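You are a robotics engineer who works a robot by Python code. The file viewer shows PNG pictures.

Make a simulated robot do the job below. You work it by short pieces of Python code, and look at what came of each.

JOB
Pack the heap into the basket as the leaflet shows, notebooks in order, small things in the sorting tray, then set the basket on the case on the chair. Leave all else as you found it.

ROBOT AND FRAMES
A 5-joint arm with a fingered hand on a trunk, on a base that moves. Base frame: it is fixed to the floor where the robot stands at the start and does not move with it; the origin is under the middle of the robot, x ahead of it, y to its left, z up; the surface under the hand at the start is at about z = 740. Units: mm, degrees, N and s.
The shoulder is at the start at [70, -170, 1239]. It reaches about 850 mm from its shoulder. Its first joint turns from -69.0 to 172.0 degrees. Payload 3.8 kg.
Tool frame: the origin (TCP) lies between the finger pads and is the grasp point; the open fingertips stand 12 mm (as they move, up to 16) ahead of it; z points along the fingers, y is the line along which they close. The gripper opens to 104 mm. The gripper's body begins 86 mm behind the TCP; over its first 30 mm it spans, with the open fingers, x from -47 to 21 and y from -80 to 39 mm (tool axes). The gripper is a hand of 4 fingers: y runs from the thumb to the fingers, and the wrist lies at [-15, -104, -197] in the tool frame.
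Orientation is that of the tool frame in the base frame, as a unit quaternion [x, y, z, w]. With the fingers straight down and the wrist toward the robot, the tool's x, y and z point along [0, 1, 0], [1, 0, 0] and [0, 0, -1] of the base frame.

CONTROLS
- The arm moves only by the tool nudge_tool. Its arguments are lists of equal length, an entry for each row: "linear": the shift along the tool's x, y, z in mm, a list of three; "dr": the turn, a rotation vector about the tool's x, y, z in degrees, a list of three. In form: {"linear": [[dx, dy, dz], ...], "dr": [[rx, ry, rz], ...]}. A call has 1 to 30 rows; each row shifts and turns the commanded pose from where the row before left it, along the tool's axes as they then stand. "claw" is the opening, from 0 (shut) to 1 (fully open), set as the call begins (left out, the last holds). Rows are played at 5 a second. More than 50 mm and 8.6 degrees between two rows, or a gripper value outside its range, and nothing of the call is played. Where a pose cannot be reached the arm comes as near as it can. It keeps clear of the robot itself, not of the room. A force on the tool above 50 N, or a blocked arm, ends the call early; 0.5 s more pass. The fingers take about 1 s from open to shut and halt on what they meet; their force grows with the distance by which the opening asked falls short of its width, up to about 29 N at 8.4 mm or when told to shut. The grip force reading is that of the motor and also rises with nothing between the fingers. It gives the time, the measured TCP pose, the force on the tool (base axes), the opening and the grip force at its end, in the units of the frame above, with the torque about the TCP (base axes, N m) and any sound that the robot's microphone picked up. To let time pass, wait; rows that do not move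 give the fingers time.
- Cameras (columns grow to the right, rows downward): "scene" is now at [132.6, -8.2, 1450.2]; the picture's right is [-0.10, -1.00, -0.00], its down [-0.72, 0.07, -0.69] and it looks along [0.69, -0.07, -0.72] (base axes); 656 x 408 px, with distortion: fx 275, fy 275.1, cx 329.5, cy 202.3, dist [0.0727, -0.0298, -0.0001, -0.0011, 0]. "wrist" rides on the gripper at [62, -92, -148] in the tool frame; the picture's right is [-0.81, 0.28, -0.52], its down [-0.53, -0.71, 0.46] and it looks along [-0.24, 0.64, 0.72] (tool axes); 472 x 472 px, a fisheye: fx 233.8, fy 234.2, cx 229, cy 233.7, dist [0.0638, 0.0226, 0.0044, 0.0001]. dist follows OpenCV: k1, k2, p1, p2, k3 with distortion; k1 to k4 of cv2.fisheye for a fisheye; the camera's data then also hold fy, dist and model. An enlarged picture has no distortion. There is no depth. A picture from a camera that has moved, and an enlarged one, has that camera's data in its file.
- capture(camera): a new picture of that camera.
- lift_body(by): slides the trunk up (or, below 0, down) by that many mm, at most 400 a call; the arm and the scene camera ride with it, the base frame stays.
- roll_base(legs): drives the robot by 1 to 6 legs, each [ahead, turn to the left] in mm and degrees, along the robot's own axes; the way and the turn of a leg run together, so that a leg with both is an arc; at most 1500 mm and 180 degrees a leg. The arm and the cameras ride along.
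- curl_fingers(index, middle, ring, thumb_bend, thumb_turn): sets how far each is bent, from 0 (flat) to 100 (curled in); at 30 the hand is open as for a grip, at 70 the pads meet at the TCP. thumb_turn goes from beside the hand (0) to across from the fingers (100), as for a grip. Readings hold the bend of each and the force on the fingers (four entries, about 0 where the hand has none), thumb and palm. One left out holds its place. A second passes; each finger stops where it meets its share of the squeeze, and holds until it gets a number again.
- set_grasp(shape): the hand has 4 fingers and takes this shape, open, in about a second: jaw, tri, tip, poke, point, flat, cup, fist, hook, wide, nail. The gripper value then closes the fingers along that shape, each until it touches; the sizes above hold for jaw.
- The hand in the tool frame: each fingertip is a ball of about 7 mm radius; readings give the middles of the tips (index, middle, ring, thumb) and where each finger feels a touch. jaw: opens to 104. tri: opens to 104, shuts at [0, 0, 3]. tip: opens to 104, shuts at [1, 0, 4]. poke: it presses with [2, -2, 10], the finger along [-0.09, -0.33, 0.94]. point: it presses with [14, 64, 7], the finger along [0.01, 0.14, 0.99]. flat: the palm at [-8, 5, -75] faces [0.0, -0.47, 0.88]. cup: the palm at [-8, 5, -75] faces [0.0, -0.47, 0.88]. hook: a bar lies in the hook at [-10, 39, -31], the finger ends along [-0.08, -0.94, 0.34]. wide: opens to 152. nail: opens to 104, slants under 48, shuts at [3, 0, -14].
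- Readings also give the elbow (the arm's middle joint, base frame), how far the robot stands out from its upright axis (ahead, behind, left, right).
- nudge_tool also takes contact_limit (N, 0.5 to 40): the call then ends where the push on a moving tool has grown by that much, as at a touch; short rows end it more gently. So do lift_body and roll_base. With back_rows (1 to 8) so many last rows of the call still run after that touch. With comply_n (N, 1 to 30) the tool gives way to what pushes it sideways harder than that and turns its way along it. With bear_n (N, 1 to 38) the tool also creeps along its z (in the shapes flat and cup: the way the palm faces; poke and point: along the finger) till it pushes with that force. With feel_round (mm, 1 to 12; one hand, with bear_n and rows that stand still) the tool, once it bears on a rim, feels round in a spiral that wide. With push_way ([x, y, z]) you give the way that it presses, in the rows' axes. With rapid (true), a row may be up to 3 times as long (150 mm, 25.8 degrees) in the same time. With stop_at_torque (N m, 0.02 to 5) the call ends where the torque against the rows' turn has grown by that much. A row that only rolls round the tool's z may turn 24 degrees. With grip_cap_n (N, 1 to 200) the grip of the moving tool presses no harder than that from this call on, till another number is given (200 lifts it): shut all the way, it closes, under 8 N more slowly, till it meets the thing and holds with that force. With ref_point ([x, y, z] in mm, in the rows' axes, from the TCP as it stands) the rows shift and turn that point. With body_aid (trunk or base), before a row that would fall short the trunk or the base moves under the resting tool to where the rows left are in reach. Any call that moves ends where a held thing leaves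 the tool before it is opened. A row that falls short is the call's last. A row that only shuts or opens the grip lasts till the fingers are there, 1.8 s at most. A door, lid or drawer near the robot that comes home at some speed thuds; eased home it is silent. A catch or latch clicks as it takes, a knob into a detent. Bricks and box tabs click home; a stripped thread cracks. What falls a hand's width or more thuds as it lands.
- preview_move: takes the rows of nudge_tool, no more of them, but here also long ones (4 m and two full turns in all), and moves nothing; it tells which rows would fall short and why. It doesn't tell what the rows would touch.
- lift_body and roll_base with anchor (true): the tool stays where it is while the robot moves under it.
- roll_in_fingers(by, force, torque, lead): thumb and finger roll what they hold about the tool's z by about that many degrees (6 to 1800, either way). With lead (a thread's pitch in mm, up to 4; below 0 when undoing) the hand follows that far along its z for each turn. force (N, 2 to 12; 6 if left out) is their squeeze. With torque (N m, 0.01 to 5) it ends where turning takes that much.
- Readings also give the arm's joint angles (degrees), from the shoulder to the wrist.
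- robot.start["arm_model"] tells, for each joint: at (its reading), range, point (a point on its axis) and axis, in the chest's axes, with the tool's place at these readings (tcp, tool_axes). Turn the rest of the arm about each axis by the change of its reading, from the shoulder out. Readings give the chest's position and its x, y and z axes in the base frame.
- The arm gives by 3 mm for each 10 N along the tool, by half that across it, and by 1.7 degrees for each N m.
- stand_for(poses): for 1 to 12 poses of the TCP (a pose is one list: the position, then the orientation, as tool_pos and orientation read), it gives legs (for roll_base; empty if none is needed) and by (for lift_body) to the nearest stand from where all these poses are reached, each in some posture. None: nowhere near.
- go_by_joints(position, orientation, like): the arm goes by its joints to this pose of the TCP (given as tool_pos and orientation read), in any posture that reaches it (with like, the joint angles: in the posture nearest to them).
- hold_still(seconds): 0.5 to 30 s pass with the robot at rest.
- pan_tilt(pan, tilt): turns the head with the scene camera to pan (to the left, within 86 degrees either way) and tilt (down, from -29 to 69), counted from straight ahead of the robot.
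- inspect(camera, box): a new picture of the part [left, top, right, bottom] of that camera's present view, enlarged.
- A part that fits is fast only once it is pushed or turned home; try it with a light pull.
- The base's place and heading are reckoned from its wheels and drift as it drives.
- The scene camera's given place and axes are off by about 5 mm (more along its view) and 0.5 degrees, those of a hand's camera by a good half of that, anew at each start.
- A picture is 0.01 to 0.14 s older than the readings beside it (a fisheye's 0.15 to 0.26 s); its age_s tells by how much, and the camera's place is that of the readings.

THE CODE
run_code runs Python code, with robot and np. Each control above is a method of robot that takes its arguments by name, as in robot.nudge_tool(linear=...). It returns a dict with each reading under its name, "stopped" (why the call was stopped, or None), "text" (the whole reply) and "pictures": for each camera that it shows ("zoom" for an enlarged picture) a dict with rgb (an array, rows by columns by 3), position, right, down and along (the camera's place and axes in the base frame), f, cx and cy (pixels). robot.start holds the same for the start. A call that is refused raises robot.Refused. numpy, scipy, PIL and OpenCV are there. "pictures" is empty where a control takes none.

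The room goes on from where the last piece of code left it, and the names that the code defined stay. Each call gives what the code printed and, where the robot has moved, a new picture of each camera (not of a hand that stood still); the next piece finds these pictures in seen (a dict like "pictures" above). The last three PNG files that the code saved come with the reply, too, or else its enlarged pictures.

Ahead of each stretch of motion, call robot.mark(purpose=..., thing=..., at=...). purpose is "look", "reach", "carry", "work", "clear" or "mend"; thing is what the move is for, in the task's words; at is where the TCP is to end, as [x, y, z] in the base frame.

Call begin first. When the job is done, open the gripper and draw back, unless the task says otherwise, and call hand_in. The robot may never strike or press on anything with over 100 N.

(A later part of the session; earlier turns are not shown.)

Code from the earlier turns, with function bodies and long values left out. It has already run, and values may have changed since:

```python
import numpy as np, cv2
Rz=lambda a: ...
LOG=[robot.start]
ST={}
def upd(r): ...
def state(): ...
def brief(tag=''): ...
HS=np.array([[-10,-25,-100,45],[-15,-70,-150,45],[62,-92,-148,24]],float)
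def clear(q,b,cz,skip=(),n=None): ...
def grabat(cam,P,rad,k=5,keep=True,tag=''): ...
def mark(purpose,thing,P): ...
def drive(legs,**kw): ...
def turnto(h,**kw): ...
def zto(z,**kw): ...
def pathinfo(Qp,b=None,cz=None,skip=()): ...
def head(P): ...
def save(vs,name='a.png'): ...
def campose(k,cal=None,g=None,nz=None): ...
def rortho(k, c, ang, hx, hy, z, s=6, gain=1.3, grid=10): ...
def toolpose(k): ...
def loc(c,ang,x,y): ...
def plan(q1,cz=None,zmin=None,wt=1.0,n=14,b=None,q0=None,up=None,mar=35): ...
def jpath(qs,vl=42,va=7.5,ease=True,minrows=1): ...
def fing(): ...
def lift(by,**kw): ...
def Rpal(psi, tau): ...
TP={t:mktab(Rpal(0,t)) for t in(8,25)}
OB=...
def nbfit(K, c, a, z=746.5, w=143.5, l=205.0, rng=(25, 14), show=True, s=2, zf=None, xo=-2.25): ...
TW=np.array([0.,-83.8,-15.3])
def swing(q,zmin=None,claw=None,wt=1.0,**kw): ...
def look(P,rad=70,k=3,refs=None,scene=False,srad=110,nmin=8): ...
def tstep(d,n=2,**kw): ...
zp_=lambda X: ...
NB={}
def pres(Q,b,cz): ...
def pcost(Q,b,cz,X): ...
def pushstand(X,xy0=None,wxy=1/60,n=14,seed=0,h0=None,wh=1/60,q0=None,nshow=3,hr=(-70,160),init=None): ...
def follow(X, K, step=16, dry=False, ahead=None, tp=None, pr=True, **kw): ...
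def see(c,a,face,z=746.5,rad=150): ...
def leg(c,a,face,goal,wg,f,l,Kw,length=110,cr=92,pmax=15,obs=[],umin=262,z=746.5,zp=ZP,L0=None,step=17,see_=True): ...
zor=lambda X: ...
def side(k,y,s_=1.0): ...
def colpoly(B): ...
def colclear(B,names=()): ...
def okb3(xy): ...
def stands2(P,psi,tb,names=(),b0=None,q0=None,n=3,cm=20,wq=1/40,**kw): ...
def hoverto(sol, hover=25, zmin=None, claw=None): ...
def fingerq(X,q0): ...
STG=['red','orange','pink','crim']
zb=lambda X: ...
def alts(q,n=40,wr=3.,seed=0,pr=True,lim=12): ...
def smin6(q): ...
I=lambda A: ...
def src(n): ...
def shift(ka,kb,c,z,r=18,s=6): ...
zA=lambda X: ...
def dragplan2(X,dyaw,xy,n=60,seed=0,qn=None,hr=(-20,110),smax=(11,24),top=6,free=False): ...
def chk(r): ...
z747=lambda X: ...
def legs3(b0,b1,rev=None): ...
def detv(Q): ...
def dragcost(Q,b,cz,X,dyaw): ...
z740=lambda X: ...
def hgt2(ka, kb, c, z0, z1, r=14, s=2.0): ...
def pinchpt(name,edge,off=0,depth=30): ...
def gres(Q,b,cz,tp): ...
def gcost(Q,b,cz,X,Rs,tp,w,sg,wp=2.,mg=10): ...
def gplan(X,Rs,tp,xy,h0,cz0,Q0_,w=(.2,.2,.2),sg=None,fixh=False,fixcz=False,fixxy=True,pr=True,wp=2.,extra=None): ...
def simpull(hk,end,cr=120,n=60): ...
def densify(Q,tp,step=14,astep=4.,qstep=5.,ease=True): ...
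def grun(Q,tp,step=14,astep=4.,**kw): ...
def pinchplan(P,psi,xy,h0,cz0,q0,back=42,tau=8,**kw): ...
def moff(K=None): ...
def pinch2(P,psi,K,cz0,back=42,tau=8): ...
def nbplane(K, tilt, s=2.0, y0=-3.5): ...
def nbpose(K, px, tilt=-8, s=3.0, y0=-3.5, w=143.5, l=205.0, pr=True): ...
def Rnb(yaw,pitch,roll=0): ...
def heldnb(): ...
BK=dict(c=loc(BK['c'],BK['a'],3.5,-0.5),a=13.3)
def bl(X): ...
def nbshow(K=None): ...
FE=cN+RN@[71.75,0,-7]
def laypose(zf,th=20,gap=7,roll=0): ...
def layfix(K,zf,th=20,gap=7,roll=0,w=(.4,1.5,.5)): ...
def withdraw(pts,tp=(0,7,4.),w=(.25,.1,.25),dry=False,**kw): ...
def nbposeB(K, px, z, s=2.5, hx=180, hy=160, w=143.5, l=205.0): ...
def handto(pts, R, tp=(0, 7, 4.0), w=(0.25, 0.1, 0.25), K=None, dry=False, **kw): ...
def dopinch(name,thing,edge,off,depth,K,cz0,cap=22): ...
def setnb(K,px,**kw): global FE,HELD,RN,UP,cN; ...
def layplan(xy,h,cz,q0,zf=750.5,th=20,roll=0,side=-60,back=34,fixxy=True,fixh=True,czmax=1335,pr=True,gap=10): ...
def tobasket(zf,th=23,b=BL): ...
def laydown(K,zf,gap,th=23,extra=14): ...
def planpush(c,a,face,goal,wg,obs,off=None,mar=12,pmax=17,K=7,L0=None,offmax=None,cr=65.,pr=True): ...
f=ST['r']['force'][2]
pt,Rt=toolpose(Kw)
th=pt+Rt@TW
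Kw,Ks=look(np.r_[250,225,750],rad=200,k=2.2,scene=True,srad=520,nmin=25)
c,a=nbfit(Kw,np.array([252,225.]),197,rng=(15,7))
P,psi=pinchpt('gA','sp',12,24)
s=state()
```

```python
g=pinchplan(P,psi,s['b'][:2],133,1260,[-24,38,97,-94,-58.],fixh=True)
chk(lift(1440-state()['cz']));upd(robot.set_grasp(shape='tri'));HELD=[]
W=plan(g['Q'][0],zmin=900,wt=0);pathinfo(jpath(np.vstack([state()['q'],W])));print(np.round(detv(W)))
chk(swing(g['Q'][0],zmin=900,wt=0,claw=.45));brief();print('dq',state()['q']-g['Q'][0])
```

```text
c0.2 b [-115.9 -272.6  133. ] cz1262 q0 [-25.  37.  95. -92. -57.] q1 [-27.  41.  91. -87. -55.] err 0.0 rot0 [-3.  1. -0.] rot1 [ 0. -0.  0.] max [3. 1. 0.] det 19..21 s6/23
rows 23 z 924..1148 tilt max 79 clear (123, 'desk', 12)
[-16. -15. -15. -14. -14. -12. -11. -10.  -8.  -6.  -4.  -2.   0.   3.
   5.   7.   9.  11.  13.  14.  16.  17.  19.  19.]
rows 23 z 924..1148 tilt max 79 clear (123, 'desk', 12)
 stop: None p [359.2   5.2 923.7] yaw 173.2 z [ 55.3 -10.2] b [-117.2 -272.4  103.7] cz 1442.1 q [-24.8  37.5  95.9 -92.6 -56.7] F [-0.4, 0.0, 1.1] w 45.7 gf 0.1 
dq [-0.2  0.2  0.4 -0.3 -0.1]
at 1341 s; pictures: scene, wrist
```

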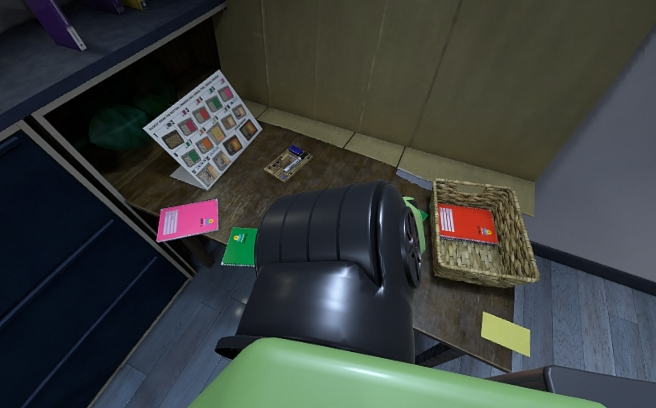

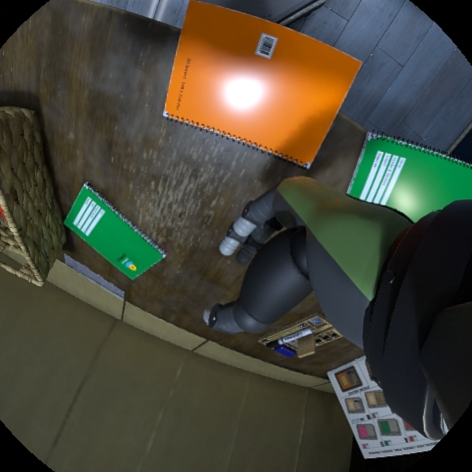

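```python
chk(turnto(133.3));head([400,150,740]);chk(zto(840))
Kw,Ks=look(np.r_[NB['gA'][0],746],rad=200,k=2.2,scene=True,srad=520,nmin=25);brief()
c,a=nbfit(Kw,*NB['gA'],rng=(10,7))
```

```text
look [668, 862, 360, 592, 516, 474] G [-0.5, -1.36, 0.57] nz [-0.3  0.3  2.2] tool [162.5 202.7 841.7] -157.1
 stop: None p [162.2 203.  840.6] yaw -157.9 z [53.2 18.4] b [-115.9 -272.2  133.1] cz 1357.3 q [-24.8  37.6  96.  -92.6 -56.6] F [-0.1, 0.3, -0.5] w 45.7 gf 0.1 
nbfit [254.  221.5] 199.8 score 0.51
at 1345 s; pictures: scene, wrist, a.png
```

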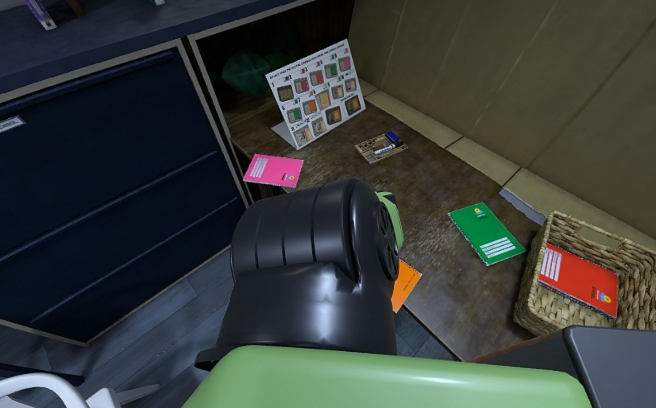

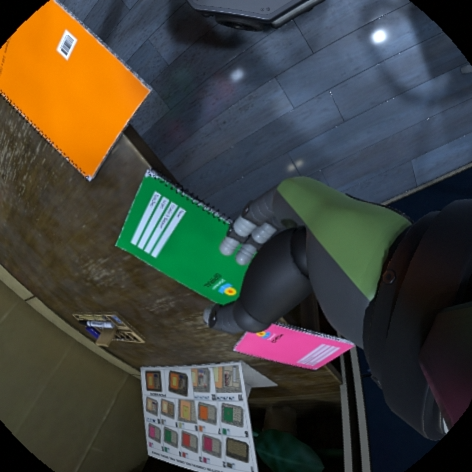

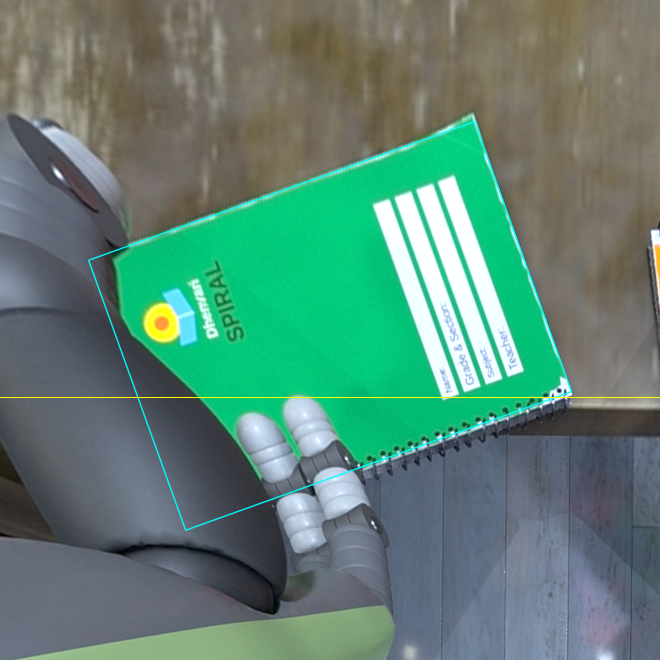

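```python
NB['gA']=(c,a)
Kw=dopinch('gA','green notebook','sp',12,24,Kw,1262)
```

```text
c0.2 b [-115.9 -272.2  133.1] cz1260 q0 [-25.  38.  96. -92. -56.] q1 [-27.  41.  92. -87. -55.] err 0.0 rot0 [-3.  1. -0.] rot1 [ 0. -0.  0.] max [3. 1. 0.] det 19..21 s6/23
index to desk edge 8.4
rows 2 z 841..841 tilt max 79 clear (91, 'desk', 12)
look [7, 0, 9] G [-0.57, -1.31, 0.57] nz [-0.1  0.1 -0.2] tool [162.7 200.7 741.3] -157.7
[[-45.4, -9.1, -32.2], [-44.9, 7.2, -31.4], [-95.1, 25.2, 15.7], [-33.1, 0.1, 27.2]]
rows 5 dq end [-0.   0.  -0.   0.1  0.3]
 stop: None p [201.8 216.6 742.5] yaw -163.7 z [53.4 19.4] b [-117.1 -273.6  133.1] cz 1258.7 q [-27.3  41.   91.6 -87.  -54.6] F [-0.3, -0.2, 0.3] w 45.7 gf 0.0 
 stop: None p [201.7 216.5 742.5] yaw -164.0 z [53.4 19.3] b [-117.1 -273.5  133.1] cz 1258.7 q [-27.4  41.1  91.7 -87.  -54.5] F [-0.7, 0.1, -0.5] w 1.1 gf 21.7 
  ff [11.3, 10.7, 0.1, 0.0, 21.5, 0.0] touch [[10.7, 2.5, 2.6], [-6.3, 1.9, 3.3], None, [0.9, -5.4, 2.6]] tips [11.3, 6.0, 4.0] [0.8, -9.8, 2.9]
 stop: None p [202.4 216.1 821.8] yaw -163.2 z [53.4 19.3] b [-116.1 -272.   133.1] cz 1338.9 q [-27.2  40.9  91.4 -86.9 -54.7] F [0.0, 0.3, -1.1] w 1.1 gf 21.8 
  ff [10.8, 10.8, 0.0, 0.1, 20.4, 0.0] touch [[10.2, 2.1, 4.1], [-5.7, 2.4, 2.5], None, [1.1, -5.7, 2.7]] tips [10.0, 5.6, 4.3] [0.8, -9.8, 2.9]
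look [553, 389, 404] G [-1.14, -1.35, 0.56] nz [-1.1 -0.1 -0.5] tool [202.4 216.6 821.3] -162.8
at 1357 s; pictures: scene, wrist, a.png
```

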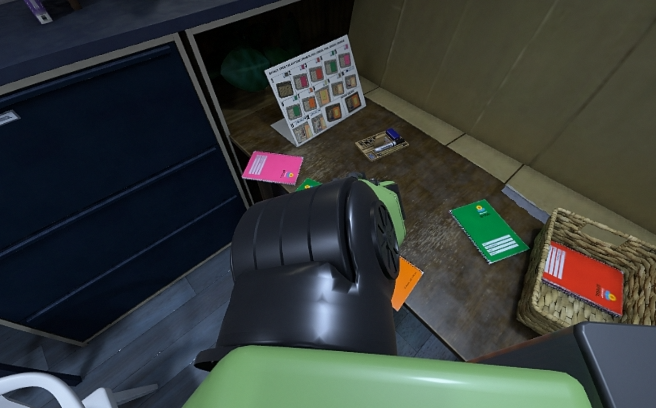

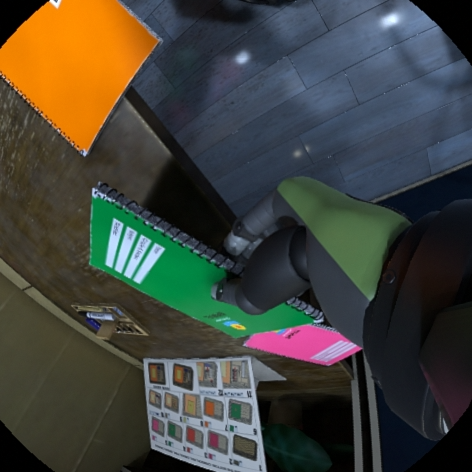

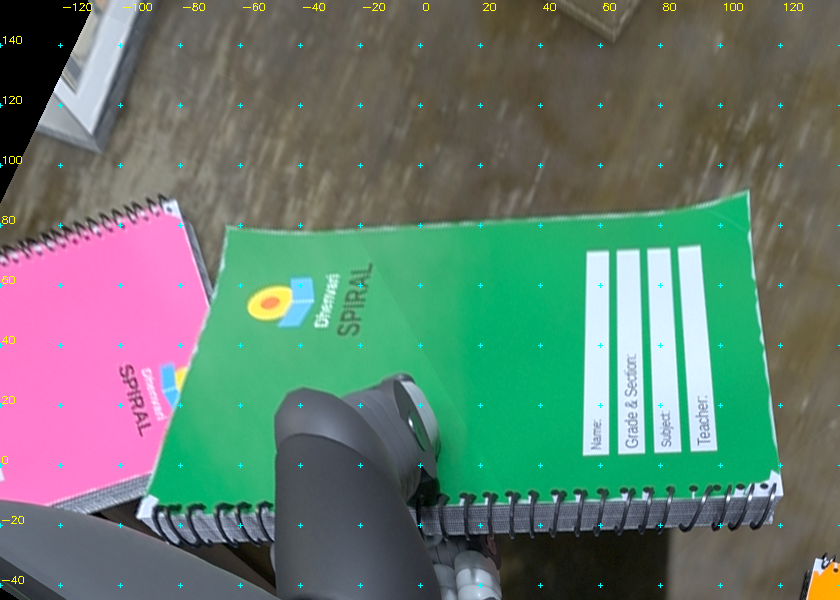

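```python
setnb(Kw,[(226,233),(749,203),(782,486),(138,508)]);nbshow(Kw)
for r in LOG[-400:]: pass
```

```text
res 1.67 corners D [[288.0, 342.0, 803.0], [358.0, 149.0, 806.0], [225.0, 101.0, 833.0], [155.0, 294.0, 829.0]] 
 pitch down 10.7 roll(right down) -1.0 yaw 19.9 tcp in nb [-52.4  13.8  -6.1]
in hand [13.5 -4.  52.6] [ 1.4 -2.7 -0.2]
bottom corners FL FR NR NL [[-93.0, 844.0, 796.0], [-69.0, 640.0, 800.0], [-209.0, 624.0, 826.0], [-233.0, 827.0, 822.0]] pitch 10.7 roll -1.0 yaw 6.6 tcp [-203.  742.  821.]
at 1357 s; pictures: none, as the robot has not moved
```

```python
Kw=tobasket(765)
```

```text
ff [10.8, 11.1, 0.0, 0.0, 20.7, 0.1] touch [[10.0, 2.0, 3.4], [-5.9, 1.8, 3.5], None, [2.2, -5.6, 3.2]] tips [10.0, 5.6, 4.3] [2.3, -11.0, 3.5]
c4.2 b [-116.7 -271.7   68. ] cz1338 q0 [-57.  63.  67.  -5. -69.] q1 [-59.  60.  71. -22. -61.] err 0.0 rot0 [-2.  0. -1.] rot1 [ 2. 18. -1.] max [ 2. 18.  1.] det -17..-6 s22/49
   lowest at top 901 tcp z 814
rows 15 z 962..996 tilt max 90 clear (169, 'desk', 12)
  ff [11.8, 9.7, 0.0, 0.1, 20.2, 0.0] touch [[9.1, 4.0, 5.0], [-7.7, 1.8, 3.2], None, [2.2, -3.3, 2.6]] tips [8.0, 9.4, 4.5] [2.5, -9.9, 2.4]
look [17, 67, 112, 86, 0, 0] G [-5.13, 0.61, 1.62] nz [-0.2 -0.2  0.3] tool [ 591.5 -437.8  960.9] -167.8
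 stop: None p [ 592.4 -437.2  961. ] yaw -168.1 z [51.6 12.3] b [-114.8 -272.5   68.4] cz 1486.0 q [-57.4  62.9  67.4  -5.3 -69. ] F [0.2, -0.8, -0.9] w 2.2 gf 22.0
at 1368 s; pictures: scene, wrist, a.png, b.png
```

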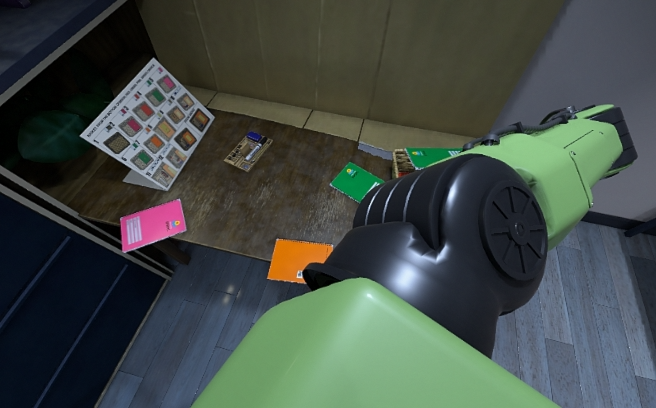

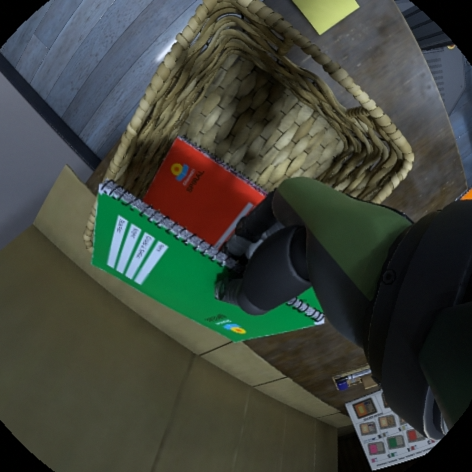

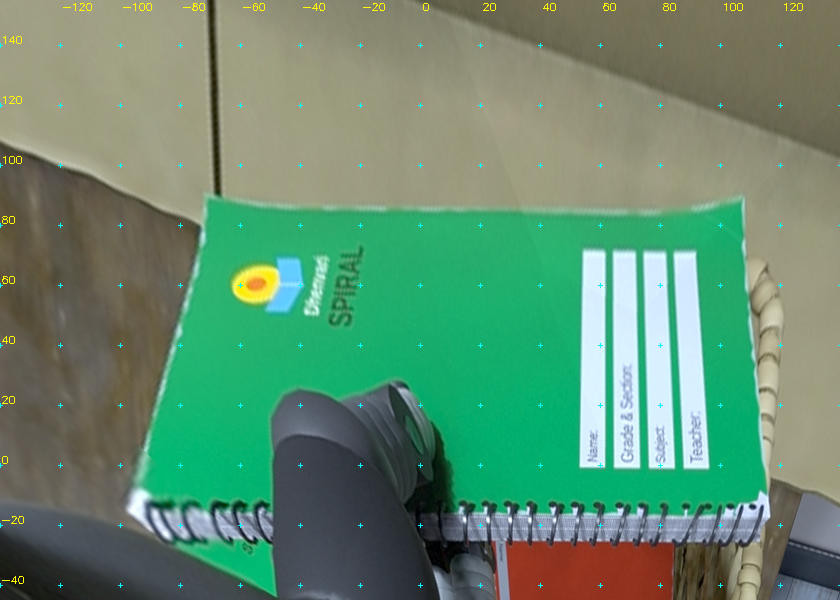

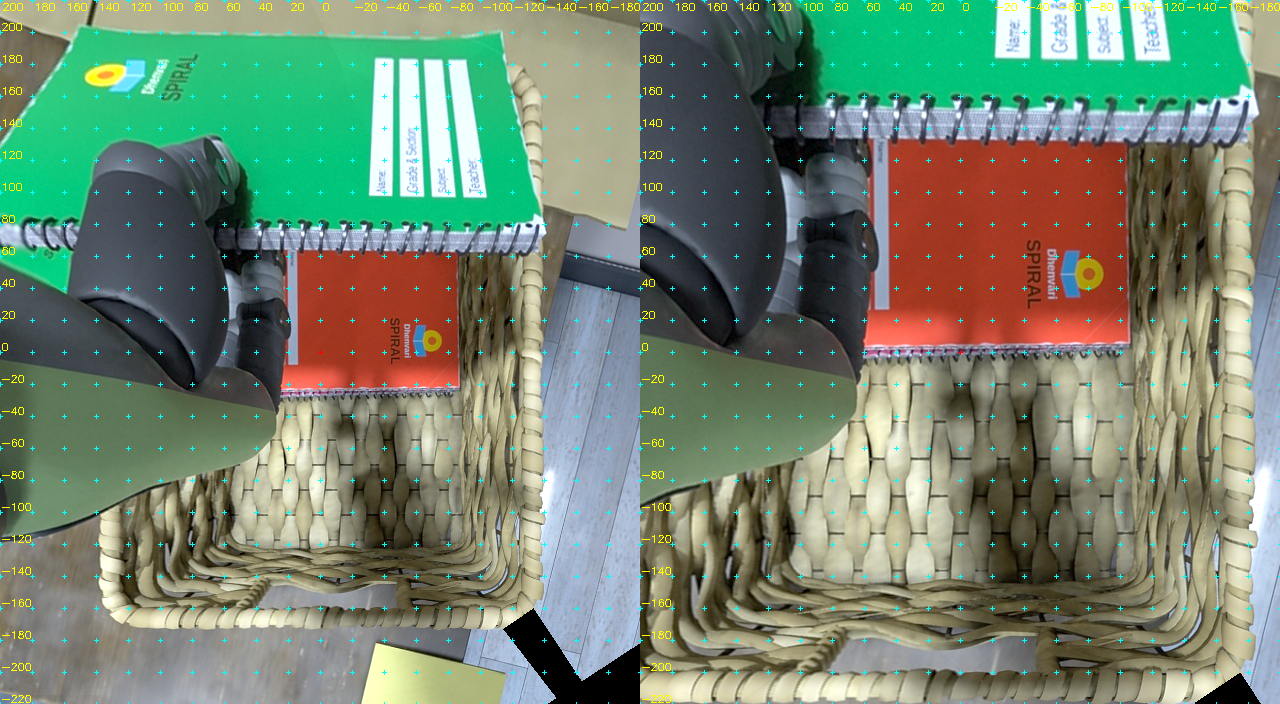

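```python
setnb(Kw,[(205,204),(744,206),(768,504),(128,502)]);nbshow(Kw)
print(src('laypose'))
g=layfix(Kw,765,23,7);Wq,Rq=gres(g['Q'],g['b'],g['cz'],FE);print(bl(Wq))
```

```text
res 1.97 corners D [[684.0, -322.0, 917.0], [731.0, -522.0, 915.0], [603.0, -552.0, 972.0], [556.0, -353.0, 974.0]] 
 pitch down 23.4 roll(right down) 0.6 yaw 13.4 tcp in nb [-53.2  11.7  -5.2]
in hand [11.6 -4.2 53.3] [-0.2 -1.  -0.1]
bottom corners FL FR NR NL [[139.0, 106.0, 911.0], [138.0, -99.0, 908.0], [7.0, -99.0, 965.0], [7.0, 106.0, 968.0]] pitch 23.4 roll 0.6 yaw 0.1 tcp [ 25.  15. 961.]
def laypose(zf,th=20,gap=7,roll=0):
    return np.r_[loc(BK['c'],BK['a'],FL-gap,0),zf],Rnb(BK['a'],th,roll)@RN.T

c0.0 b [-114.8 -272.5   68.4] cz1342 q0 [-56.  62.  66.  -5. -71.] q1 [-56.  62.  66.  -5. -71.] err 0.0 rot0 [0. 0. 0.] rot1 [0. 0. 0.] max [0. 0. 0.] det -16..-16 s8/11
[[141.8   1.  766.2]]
at 1368 s; pictures: none, as the robot has not moved
```

```python
Kw=laydown(Kw,765,7)
```

```text
c0.0 b [-114.8 -272.5   68.4] cz1342 q0 [-56.  62.  66.  -5. -71.] q1 [-56.  62.  66.  -5. -71.] err 0.0 rot0 [0. 0. 0.] rot1 [0. 0. 0.] max [0. 0. 0.] det -16..-16 s8/11
rows 2 z 961..962 tilt max 68 clear (37, 'basket', 12)
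bottom corners FL FR NR NL [[141.0, 104.0, 909.0], [141.0, -101.0, 908.0], [8.0, -101.0, 964.0], [8.0, 104.0, 965.0]] pitch 22.8 roll 0.2 yaw 0.1 tcp [ 26.  13. 959.]
 stop: None p [ 593.1 -439.8  802. ] yaw -166.8 z [51.9 12.4] b [-116.9 -273.2   68.4] cz 1330.4 q [-55.5  61.3  65.9  -5.1 -71.3] F [-0.1, 1.0, -0.5] w 1.1 gf 22.7 
  ff [10.4, 12.0, 0.0, 0.0, 21.4, 0.0] touch [[6.9, 3.2, 3.2], [-5.4, 3.3, 3.4], None, [0.4, -5.1, 2.8]] tips [7.6, 6.5, 2.2] [0.0, -10.2, 4.1]
look [116, 39, 47] G [-5.25, 0.28, 1.61] nz [-0.3 -0.5  0. ] tool [ 592.7 -441.   801.8] -166.6
bottom corners FL FR NR NL [[140.0, 103.0, 753.0], [140.0, -102.0, 752.0], [7.0, -102.0, 807.0], [7.0, 103.0, 807.0]] pitch 22.5 roll 0.1 yaw -0.0 tcp [ 25.  12. 802.]
at 1374 s; pictures: scene, wrist, b.png
```

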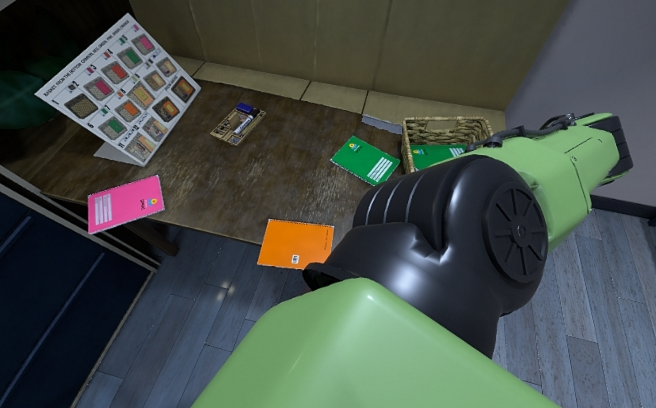

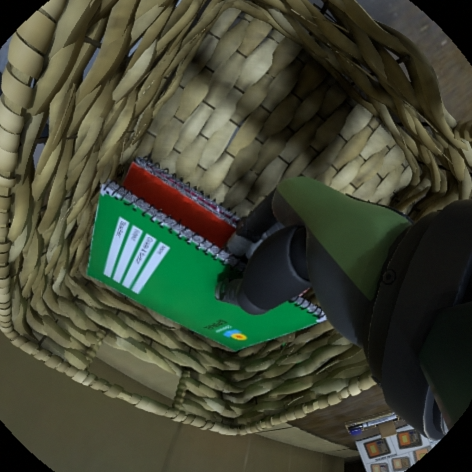

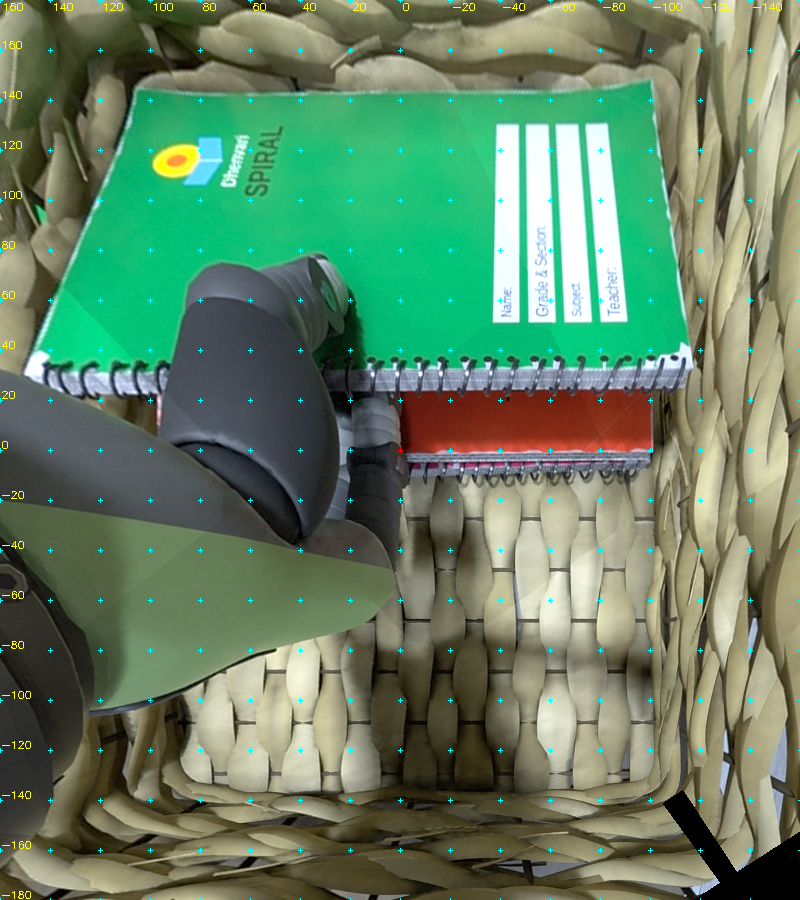

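```python
mark('clear','green notebook',np.r_[loc(BK['c'],BK['a'],-16,-31),806])
upd(robot.curl_fingers(thumb_bend=50));fing()
withdraw([(-1,-10,0),(-12,-34,2),(-22,-54,4),(-26,-46,4),(-41,-43,4)],step=9,contact_limit=5);fing()
s=state();Kw=look(np.r_[loc(BK['c'],BK['a'],60,0),772],rad=190,k=2.2)
save([rortho(Kw,BK['c'],BK['a'],180,160,772,s=2.5,grid=20)],'b.png')
```

```text
ff [0.6, 0.6, 0.0, 0.1, 0.1, 0.1] touch [[6.0, 3.5, 3.2], [-4.3, 3.0, 3.5], None, None] tips [8.5, 6.2, 3.7] [-3.6, -33.8, 3.1]
c5.6 b [-116.9 -273.6   68.4] cz1330 q0 [-56.  61.  65.  -5. -71.] q1 [-60.  60.  75. -26. -62.] err 0.0 rot0 [ 0.  1. -0.] rot1 [ 2. 17. -2.] max [ 2. 17.  2.] det -15..-5 s27/61
rows 11 dq end [-0.3  0.2  0.2  0.2 -0. ]
 stop: None p [ 561.6 -490.1  806. ] yaw -159.9 z [54.3 -3.6] b [-117.  -273.7   68.4] cz 1329.9 q [-59.8  60.2  75.  -26.2 -62. ] F [-0.6, 0.9, -0.2] w 25.6 gf 0.0 
  ff [0.1, 0.1, 0.0, 0.0, 0.0, 0.0] touch None tips [7.8, 6.2, 3.0] [-3.1, -33.3, 3.1]
look [69, 25, 0] G [-5.6, 0.2, 1.6] nz [-1.  -0.6 -0.1] tool [ 561.8 -490.5  805.9] -159.6
at 1379 s; pictures: scene, wrist, b.png
```

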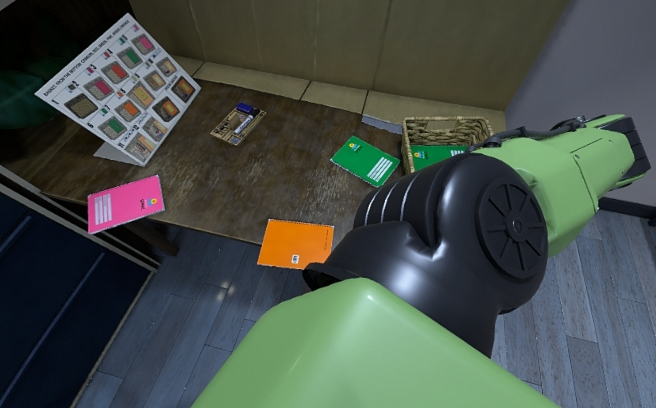

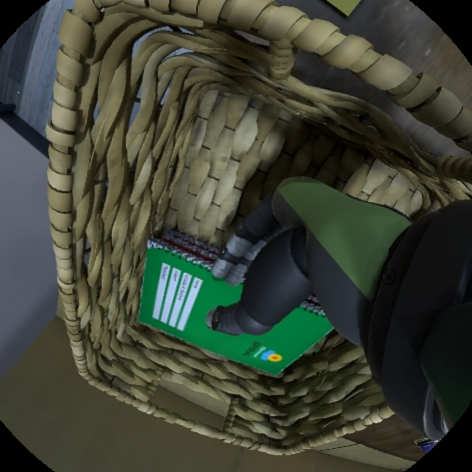

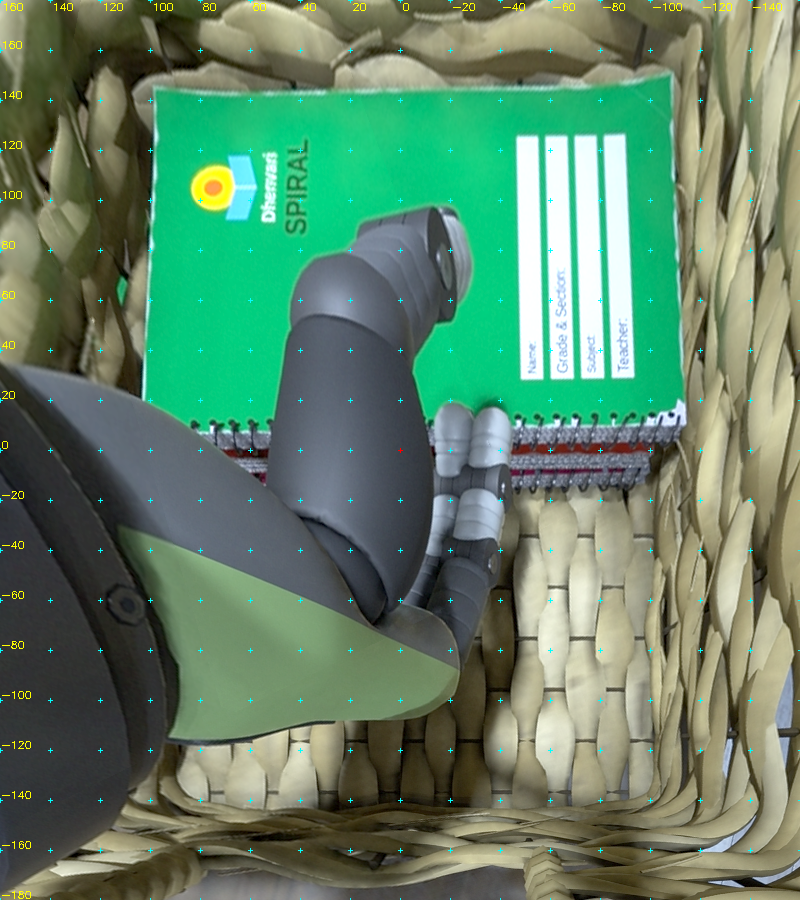

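```python
Xc=nbposeB(Kw,[(155,89),(671,77),(685,421),None],772)
Xc=nbposeB(Kw,[(155,89),(671,77),(685,421),(141,428)],772)
K2=grabat('wrist',np.r_[loc(BK['c'],BK['a'],10,-80),772],50,5,tag='w')
save([rortho(K2,loc(BK['c'],BK['a'],10,-80),BK['a'],45,55,772,s=8,grid=10)],'a.png')
```

```text
res 0.00 top corners FL FR NR NL [[143.0, 97.3, 772.9], [146.1, -107.7, 773.9], [2.9, -109.8, 782.4], [-0.3, 95.2, 781.4]] pitch 3.4 roll -0.3 yaw 0.8
res 0.40 top corners FL FR NR NL [[143.4, 97.2, 773.1], [146.2, -107.8, 773.5], [3.0, -109.8, 782.5], [0.2, 95.2, 782.0]] pitch 3.6 roll -0.1 yaw 0.8
at 1379 s; pictures: a.png
```

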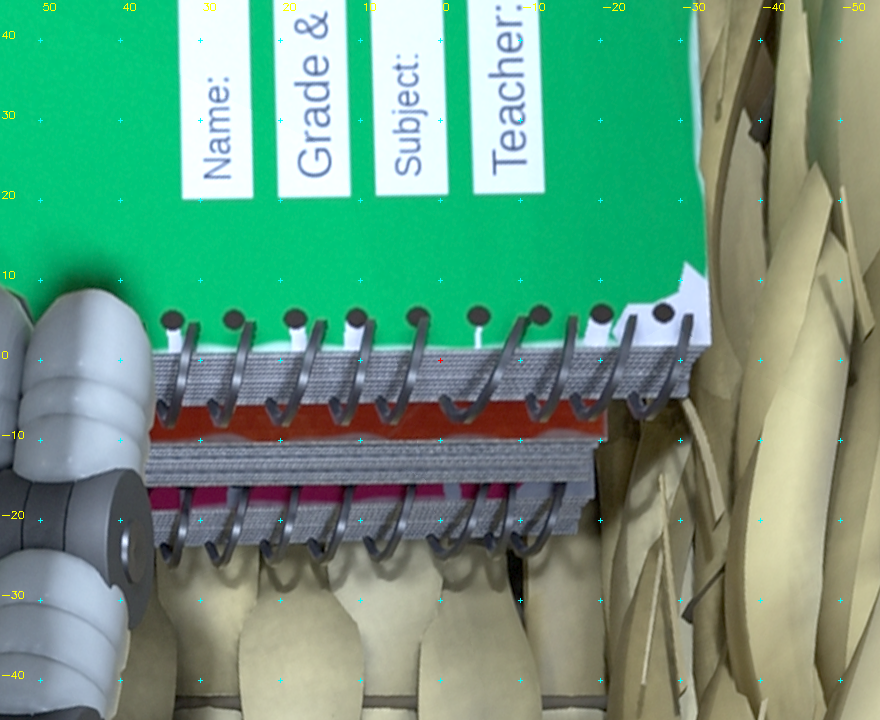

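```python
pt,Rt=toolpose(Kw)
print(np.round(bl(np.array([pt+Rt@t for t in ST['r']['fingertips']])),1),np.round(bl(pt),1))
print(np.round(Rz(-BK['a'])@Rt,2))
print([(np.round(bl(pt+Rt@np.array(h[:3]))).tolist(),h[3]) for h in HS])
print(campose(Kw)[0],bl(campose(Kw)[0]))
```

```text
[[-17.6 -37.7 800.2]
 [-12.8 -25.4 797.4]
 [-66.8  14.7 826.1]
 [ -1.5 -25.6 835.9]] [-16.3 -29.1 805.9]
[[-0.2 -0.3  0.9]
 [-1.  -0.  -0.3]
 [ 0.1 -0.9 -0.3]]
[([-96.0, 10.0, 859.0], np.float64(45.0)), ([-125.0, 31.0, 917.0], np.float64(45.0)), ([-135.0, -43.0, 947.0], np.float64(24.0))]
[ 448.3 -531.8  948.2] [-136.2  -43.3  948.2]
at 1379 s; pictures: none, as the robot has not moved
```

```python
mark('reach','pink notebook',pinchpt('pink','op',12,20)[0])
chk(lift(1484-state()['cz']));brief()
P,psi=pinchpt('pink','op',12,20);print(P,psi)
print(list(OB.keys()),STG)
rs=stands2(P,psi,TP[8],STG,n=6)
```

```text
stop: None p [ 561.9 -490.2  958.4] yaw -160.0 z [54.3 -3.9] b [-114.7 -274.1   68.3] cz 1482.9 q [-60.3  60.7  75.2 -26.2 -61.2] F [-0.4, -0.5, 0.0] w 26.1 gf 0.0 
[207.6 493.2 743.2] 37.296982246023845
['tray', 'orange', 'leaf', 'pink', 'gA', 'gB', 'pad'] ['orange', 'pink']
   c6.4 b [-115 -275  139] q [ 17  48  26 -46 -94] cz1229 mg24 s8/17 cl158 col114
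   c6.8 b [ -80 -188  127] q [  2  45  82 -83 -92] cz1152 mg32 s6/26 cl110 col86
   c7.8 b [-173 -149  120] q [ -3  45  78 -71 -93] cz1191 mg44 s6/25 cl155 col171
   c7.9 b [-167  -78  129] q [-26  48  82 -65 -70] cz1255 mg40 s5/23 cl158 col135
   c8.0 b [ -72 -171  145] q [-10  42  50 -55 -70] cz1310 mg48 s7/19 cl158 col39
   c8.2 b [-172  -22  117] q [-26  50 106 -81 -78] cz1176 mg34 s4/22 cl144 col154
at 1381 s; pictures: scene, wrist
```

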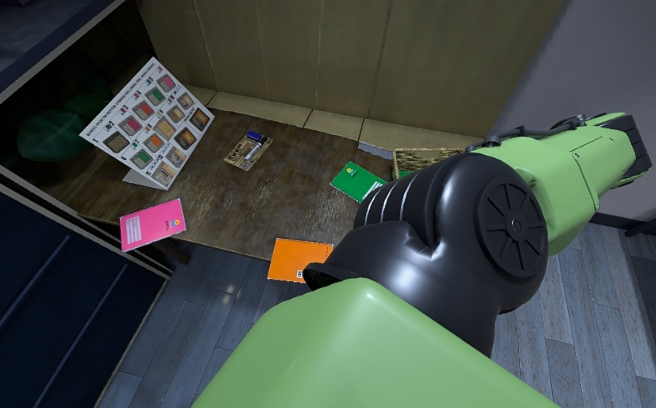

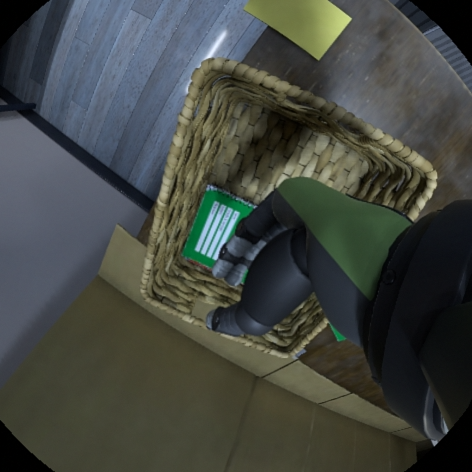

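```python
s=state()
for off in (12,16,20):
    P,psi=pinchpt('pink','op',off,20);ix=P+Rpal(psi,8)@[8,7,4];print(off,'index to desk edge %.1f'%(221.3+.012*ix[1]-ix[0]-7))
P,psi=pinchpt('pink','op',16,20)
for h in (133,136,139,142,145): g=pinchplan(P,psi,s['b'][:2],h,1229,[17,48,26,-46,-94.],fixh=True);print('   ',[clear(q,g['b'],g['cz'],skip=('desk',)) for q in g['Q']],colclear(g['b'][None],STG))
```

```text
12 index to desk edge 5.3
16 index to desk edge 7.8
20 index to desk edge 10.2
c0.1 b [-114.7 -274.1  133. ] cz1183 q0 [ 10.  46.  57. -69. -93.] q1 [ 17.  47.  44. -60. -98.] err 0.0 rot0 [-0.  0. -0.] rot1 [ 0. -0.  0.] max [0. 0. 0.] det 15..17 s7/24
    [(240, 'leaf', 11), (220, 'leaf', 11), (200, 'leaf', 11)] [115.5]
c0.2 b [-114.7 -274.1  136. ] cz1208 q0 [  9.  46.  51. -64. -90.] q1 [ 16.  47.  36. -53. -96.] err 0.0 rot0 [ 0.  1. -0.] rot1 [ 0. -0.  0.] max [0. 1. 0.] det 15..17 s7/20
    [(241, 'leaf', 11), (221, 'leaf', 11), (200, 'leaf', 11)] [114.2]
c0.3 b [-114.7 -274.1  139. ] cz1226 q0 [  8.  46.  45. -60. -87.] q1 [ 17.  48.  26. -47. -95.] err 0.0 rot0 [ 1.  1. -1.] rot1 [ 0. -0.  0.] max [1. 1. 1.] det 14..18 s8/18
    [(241, 'leaf', 11), (221, 'leaf', 11), (200, 'leaf', 11)] [113.5]
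c0.7 b [-114.7 -274.1  142. ] cz1236 q0 [  7.  47.  40. -57. -85.] q1 [ 19.  48.  16. -40. -94.] err 0.0 rot0 [ 2.  2. -1.] rot1 [ 0. -0.  0.] max [2. 2. 1.] det 13..18 s8/16
    [(242, 'leaf', 11), (222, 'leaf', 11), (200, 'leaf', 11)] [113.3]
c3.2 b [-114.7 -274.1  145. ] cz1236 q0 [  5.  48.  36. -57. -82.] q1 [ 21.  50.   8. -35. -93.] err 0.1 rot0 [ 4.  3. -2.] rot1 [ 1. -0. -0.] max [4. 3. 2.] det 12..18 s9/15
    [(244, 'leaf', 11), (223, 'leaf', 11), (201, 'leaf', 11)] [113.8]
at 1381 s; pictures: none, as the robot has not moved
```

```python
HELD=[]
chk(turnto(136.3));s=state()
g=pinchplan(P,psi,s['b'][:2],s['b'][2],1208,[9,46,51,-64,-90.],fixh=True,back=39)
upd(robot.set_grasp(shape='tri'))
chk(swing(g['Q'][0],zmin=940,wt=0,claw=.45));head([400,300,740]);chk(zto(840))
Kw,Ks=look(np.r_[NB['pink'][0],746],rad=200,k=2.2,scene=True,srad=520,nmin=25);brief()
c,a=nbfit(Kw,*NB['pink'],rng=(10,7))
```

```text
c0.2 b [-117.7 -272.2  137.4] cz1220 q0 [  8.  46.  47. -61. -89.] q1 [ 17.  47.  31. -49. -95.] err 0.0 rot0 [ 1.  1. -1.] rot1 [ 0. -0.  0.] max [1. 1. 1.] det 15..17 s7/19
rows 9 z 959..1004 tilt max 86 clear (160, 'desk', 12)
look [154, 601, 5, 140, 540, 573] G [0.07, -1.08, 0.54] nz [-0.   0.   0.1] tool [189.9 467.9 839.7] -138.3
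 stop: None p [191.3 468.3 841.3] yaw -139.8 z [46.3 32.9] b [-116.4 -272.1  136.4] cz 1315.3 q [  8.4  46.3  46.8 -60.8 -89.1] F [-0.5, 0.2, -0.3] w 45.7 gf 0.1 
nbfit [259.1 515.9] 36.5 score 0.45
at 1392 s; pictures: scene, wrist, a.png
```

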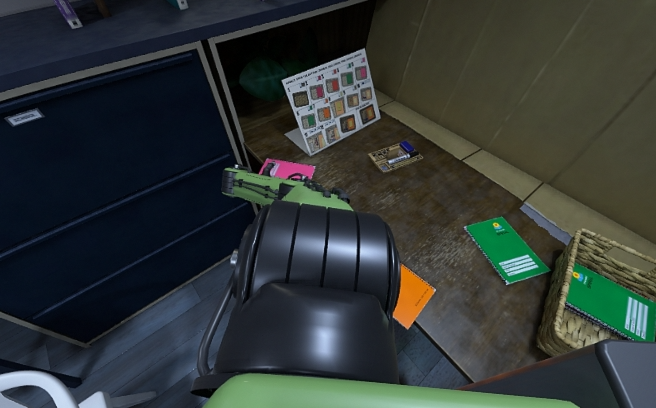

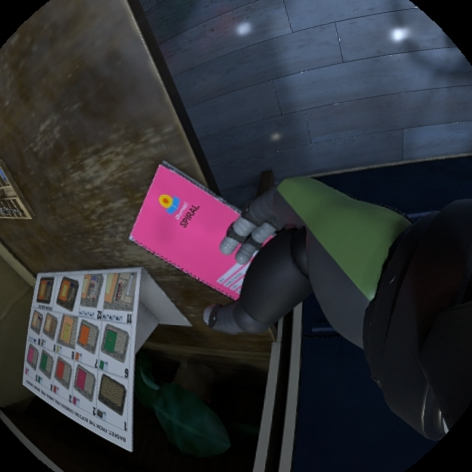

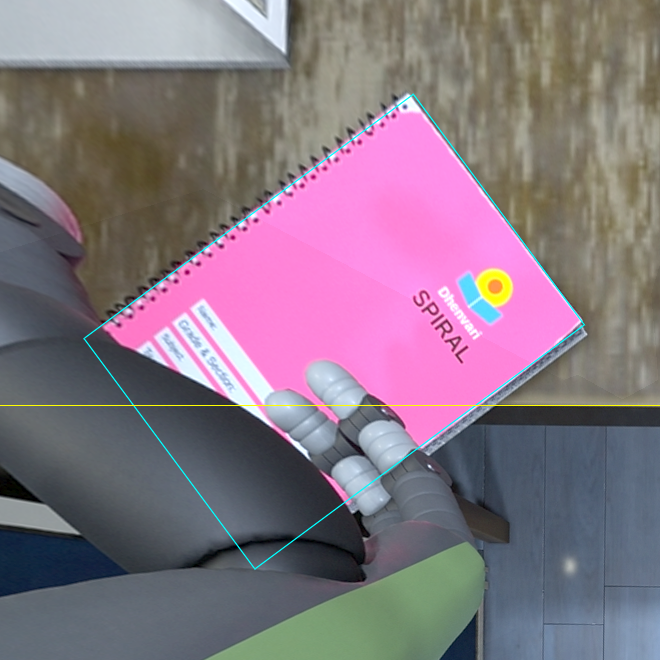

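```python
NB['pink']=(c,a)
Kw=dopinch('pink','pink notebook','op',16,20,Kw,1215)
```

```text
c0.2 b [-116.4 -272.1  136.4] cz1209 q0 [  9.  46.  49. -63. -90.] q1 [ 17.  47.  34. -53. -95.] err 0.0 rot0 [ 0.  1. -1.] rot1 [ 0. -0.  0.] max [0. 1. 1.] det 15..17 s7/20
index to desk edge 6.9
rows 2 z 839..848 tilt max 83 clear (63, 'desk', 12)
look [0, 0, 0] G [0.07, -1.08, 0.54] nz [0. 0. 0.] tool [174.8 474.  743.3] -140.9
[[-39.1, -8.9, -31.6], [-39.4, 8.2, -30.5], [-93.0, 26.3, 14.5], [-31.2, 1.3, 29.9]]
rows 5 dq end [-0.1 -0.1  0.2 -0.4 -0. ]
 stop: None p [205.5 496.7 745. ] yaw -142.4 z [45.6 33.8] b [-115.8 -272.2  136.4] cz 1211.6 q [ 16.6  47.2  34.4 -53.  -95.3] F [-0.2, 0.2, 0.7] w 45.7 gf 0.1 
 stop: None p [205.3 496.6 744.8] yaw -142.4 z [45.6 33.8] b [-115.7 -272.1  136.4] cz 1211.6 q [ 16.5  47.2  34.5 -53.1 -95.3] F [-0.1, -0.9, 0.1] w 2.6 gf 22.0 
  ff [11.0, 11.7, 0.0, 0.0, 20.6, 0.0] touch [[6.5, 3.0, 2.7], [-4.8, 3.4, 3.0], None, [0.0, -5.3, 2.9]] tips [5.5, 7.6, 3.8] [-1.1, -8.3, 1.8]
 stop: None p [205.2 497.2 822.4] yaw -142.3 z [45.6 33.7] b [-115.4 -271.8  136.4] cz 1290.0 q [ 16.6  47.3  34.8 -53.5 -95.4] F [0.3, -0.7, -1.0] w 2.6 gf 22.0 
  ff [11.8, 10.7, 0.1, 0.0, 20.3, 0.1] touch [[5.4, 3.3, 4.1], [-5.8, 2.8, 2.7], None, [0.2, -4.5, 2.4]] tips [5.5, 7.6, 3.8] [-0.9, -9.7, 3.1]
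look [196, 229, 205] G [-0.33, -1.37, 0.52] nz [-0.6 -0.5 -0.3] tool [205.5 495.4 823.6] -141.7
at 1404 s; pictures: scene, wrist, a.png
```

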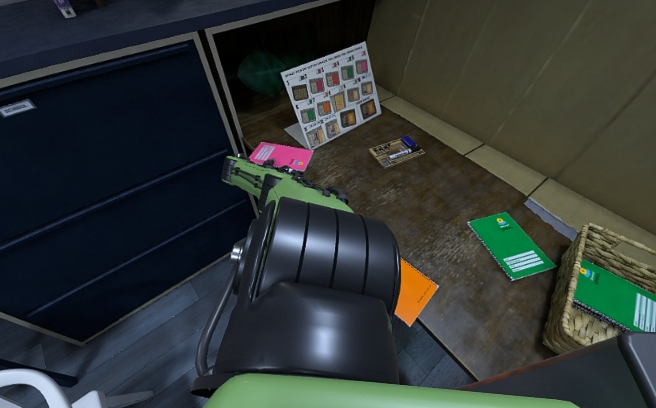

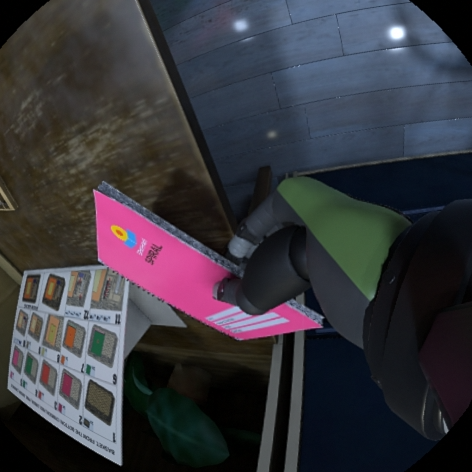

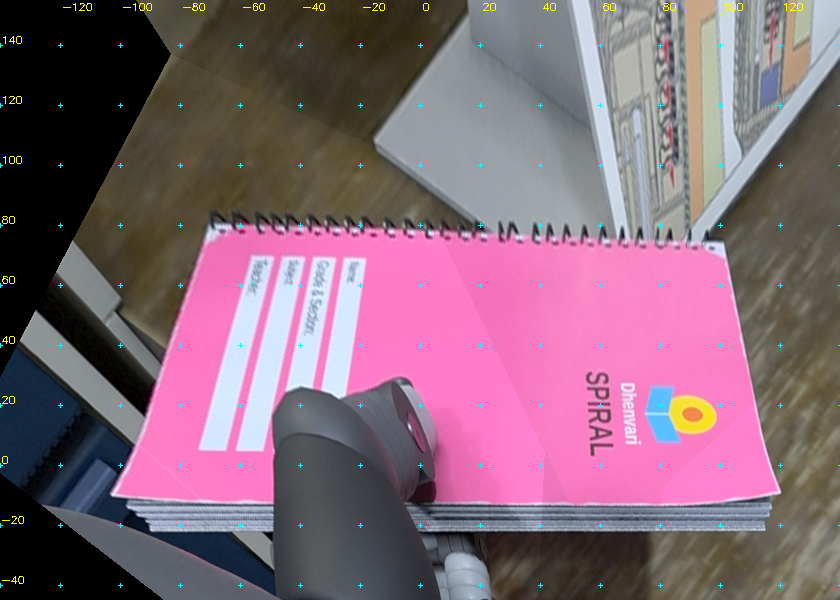

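```python
setnb(Kw,[(208,222),(724,242),(775,502),(117,501)]);STG=['orange']
Kw=tobasket(772)
```

```text
res 0.26 corners D [[245.0, 641.0, 808.0], [373.0, 481.0, 801.0], [264.0, 393.0, 829.0], [136.0, 553.0, 836.0]] 
 pitch down 11.4 roll(right down) 1.9 yaw 39.1 tcp in nb [-51.9  14.2  -5.6]
in hand [11.9 -2.  52.8] [-1.8 -3.5 -2.6]
  ff [11.3, 12.0, 0.0, 0.0, 21.3, 0.0] touch [[6.1, 3.4, 3.8], [-6.3, 2.0, 3.2], None, [0.7, -4.9, 2.2]] tips [5.5, 7.6, 3.8] [-0.9, -9.7, 3.1]
c4.5 b [-117.1 -270.9   68. ] cz1339 q0 [-59.  64.  71. -12. -68.] q1 [-59.  60.  72. -26. -61.] err 0.1 rot0 [-2.  0. -1.] rot1 [ 1. 16. -1.] max [ 2. 16.  1.] det -14..-5 s30/67
   lowest at top 908 tcp z 822
rows 12 z 968..1028 tilt max 91 clear (174, 'desk', 12)
  ff [11.1, 12.0, 0.1, 0.0, 21.1, 0.0] touch [[6.8, 3.7, 3.7], [-5.8, 2.7, 2.9], None, [0.3, -4.6, 1.8]] tips [5.5, 7.6, 3.8] [-0.9, -9.7, 3.1]
look [16, 92, 101, 85, 0, 0] G [-4.67, 1.06, 1.46] nz [-0.4  0.1  0.8] tool [ 593.4 -438.   967.5] -158.9
 stop: None p [ 593.3 -438.3  968.2] yaw -159.3 z [52.6  9.7] b [-116.7 -272.9   68.3] cz 1485.0 q [-58.8  64.3  71.1 -12.6 -67.9] F [-0.6, -0.5, -1.0] w 1.8 gf 22.4
at 1414 s; pictures: scene, wrist, a.png, b.png
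```

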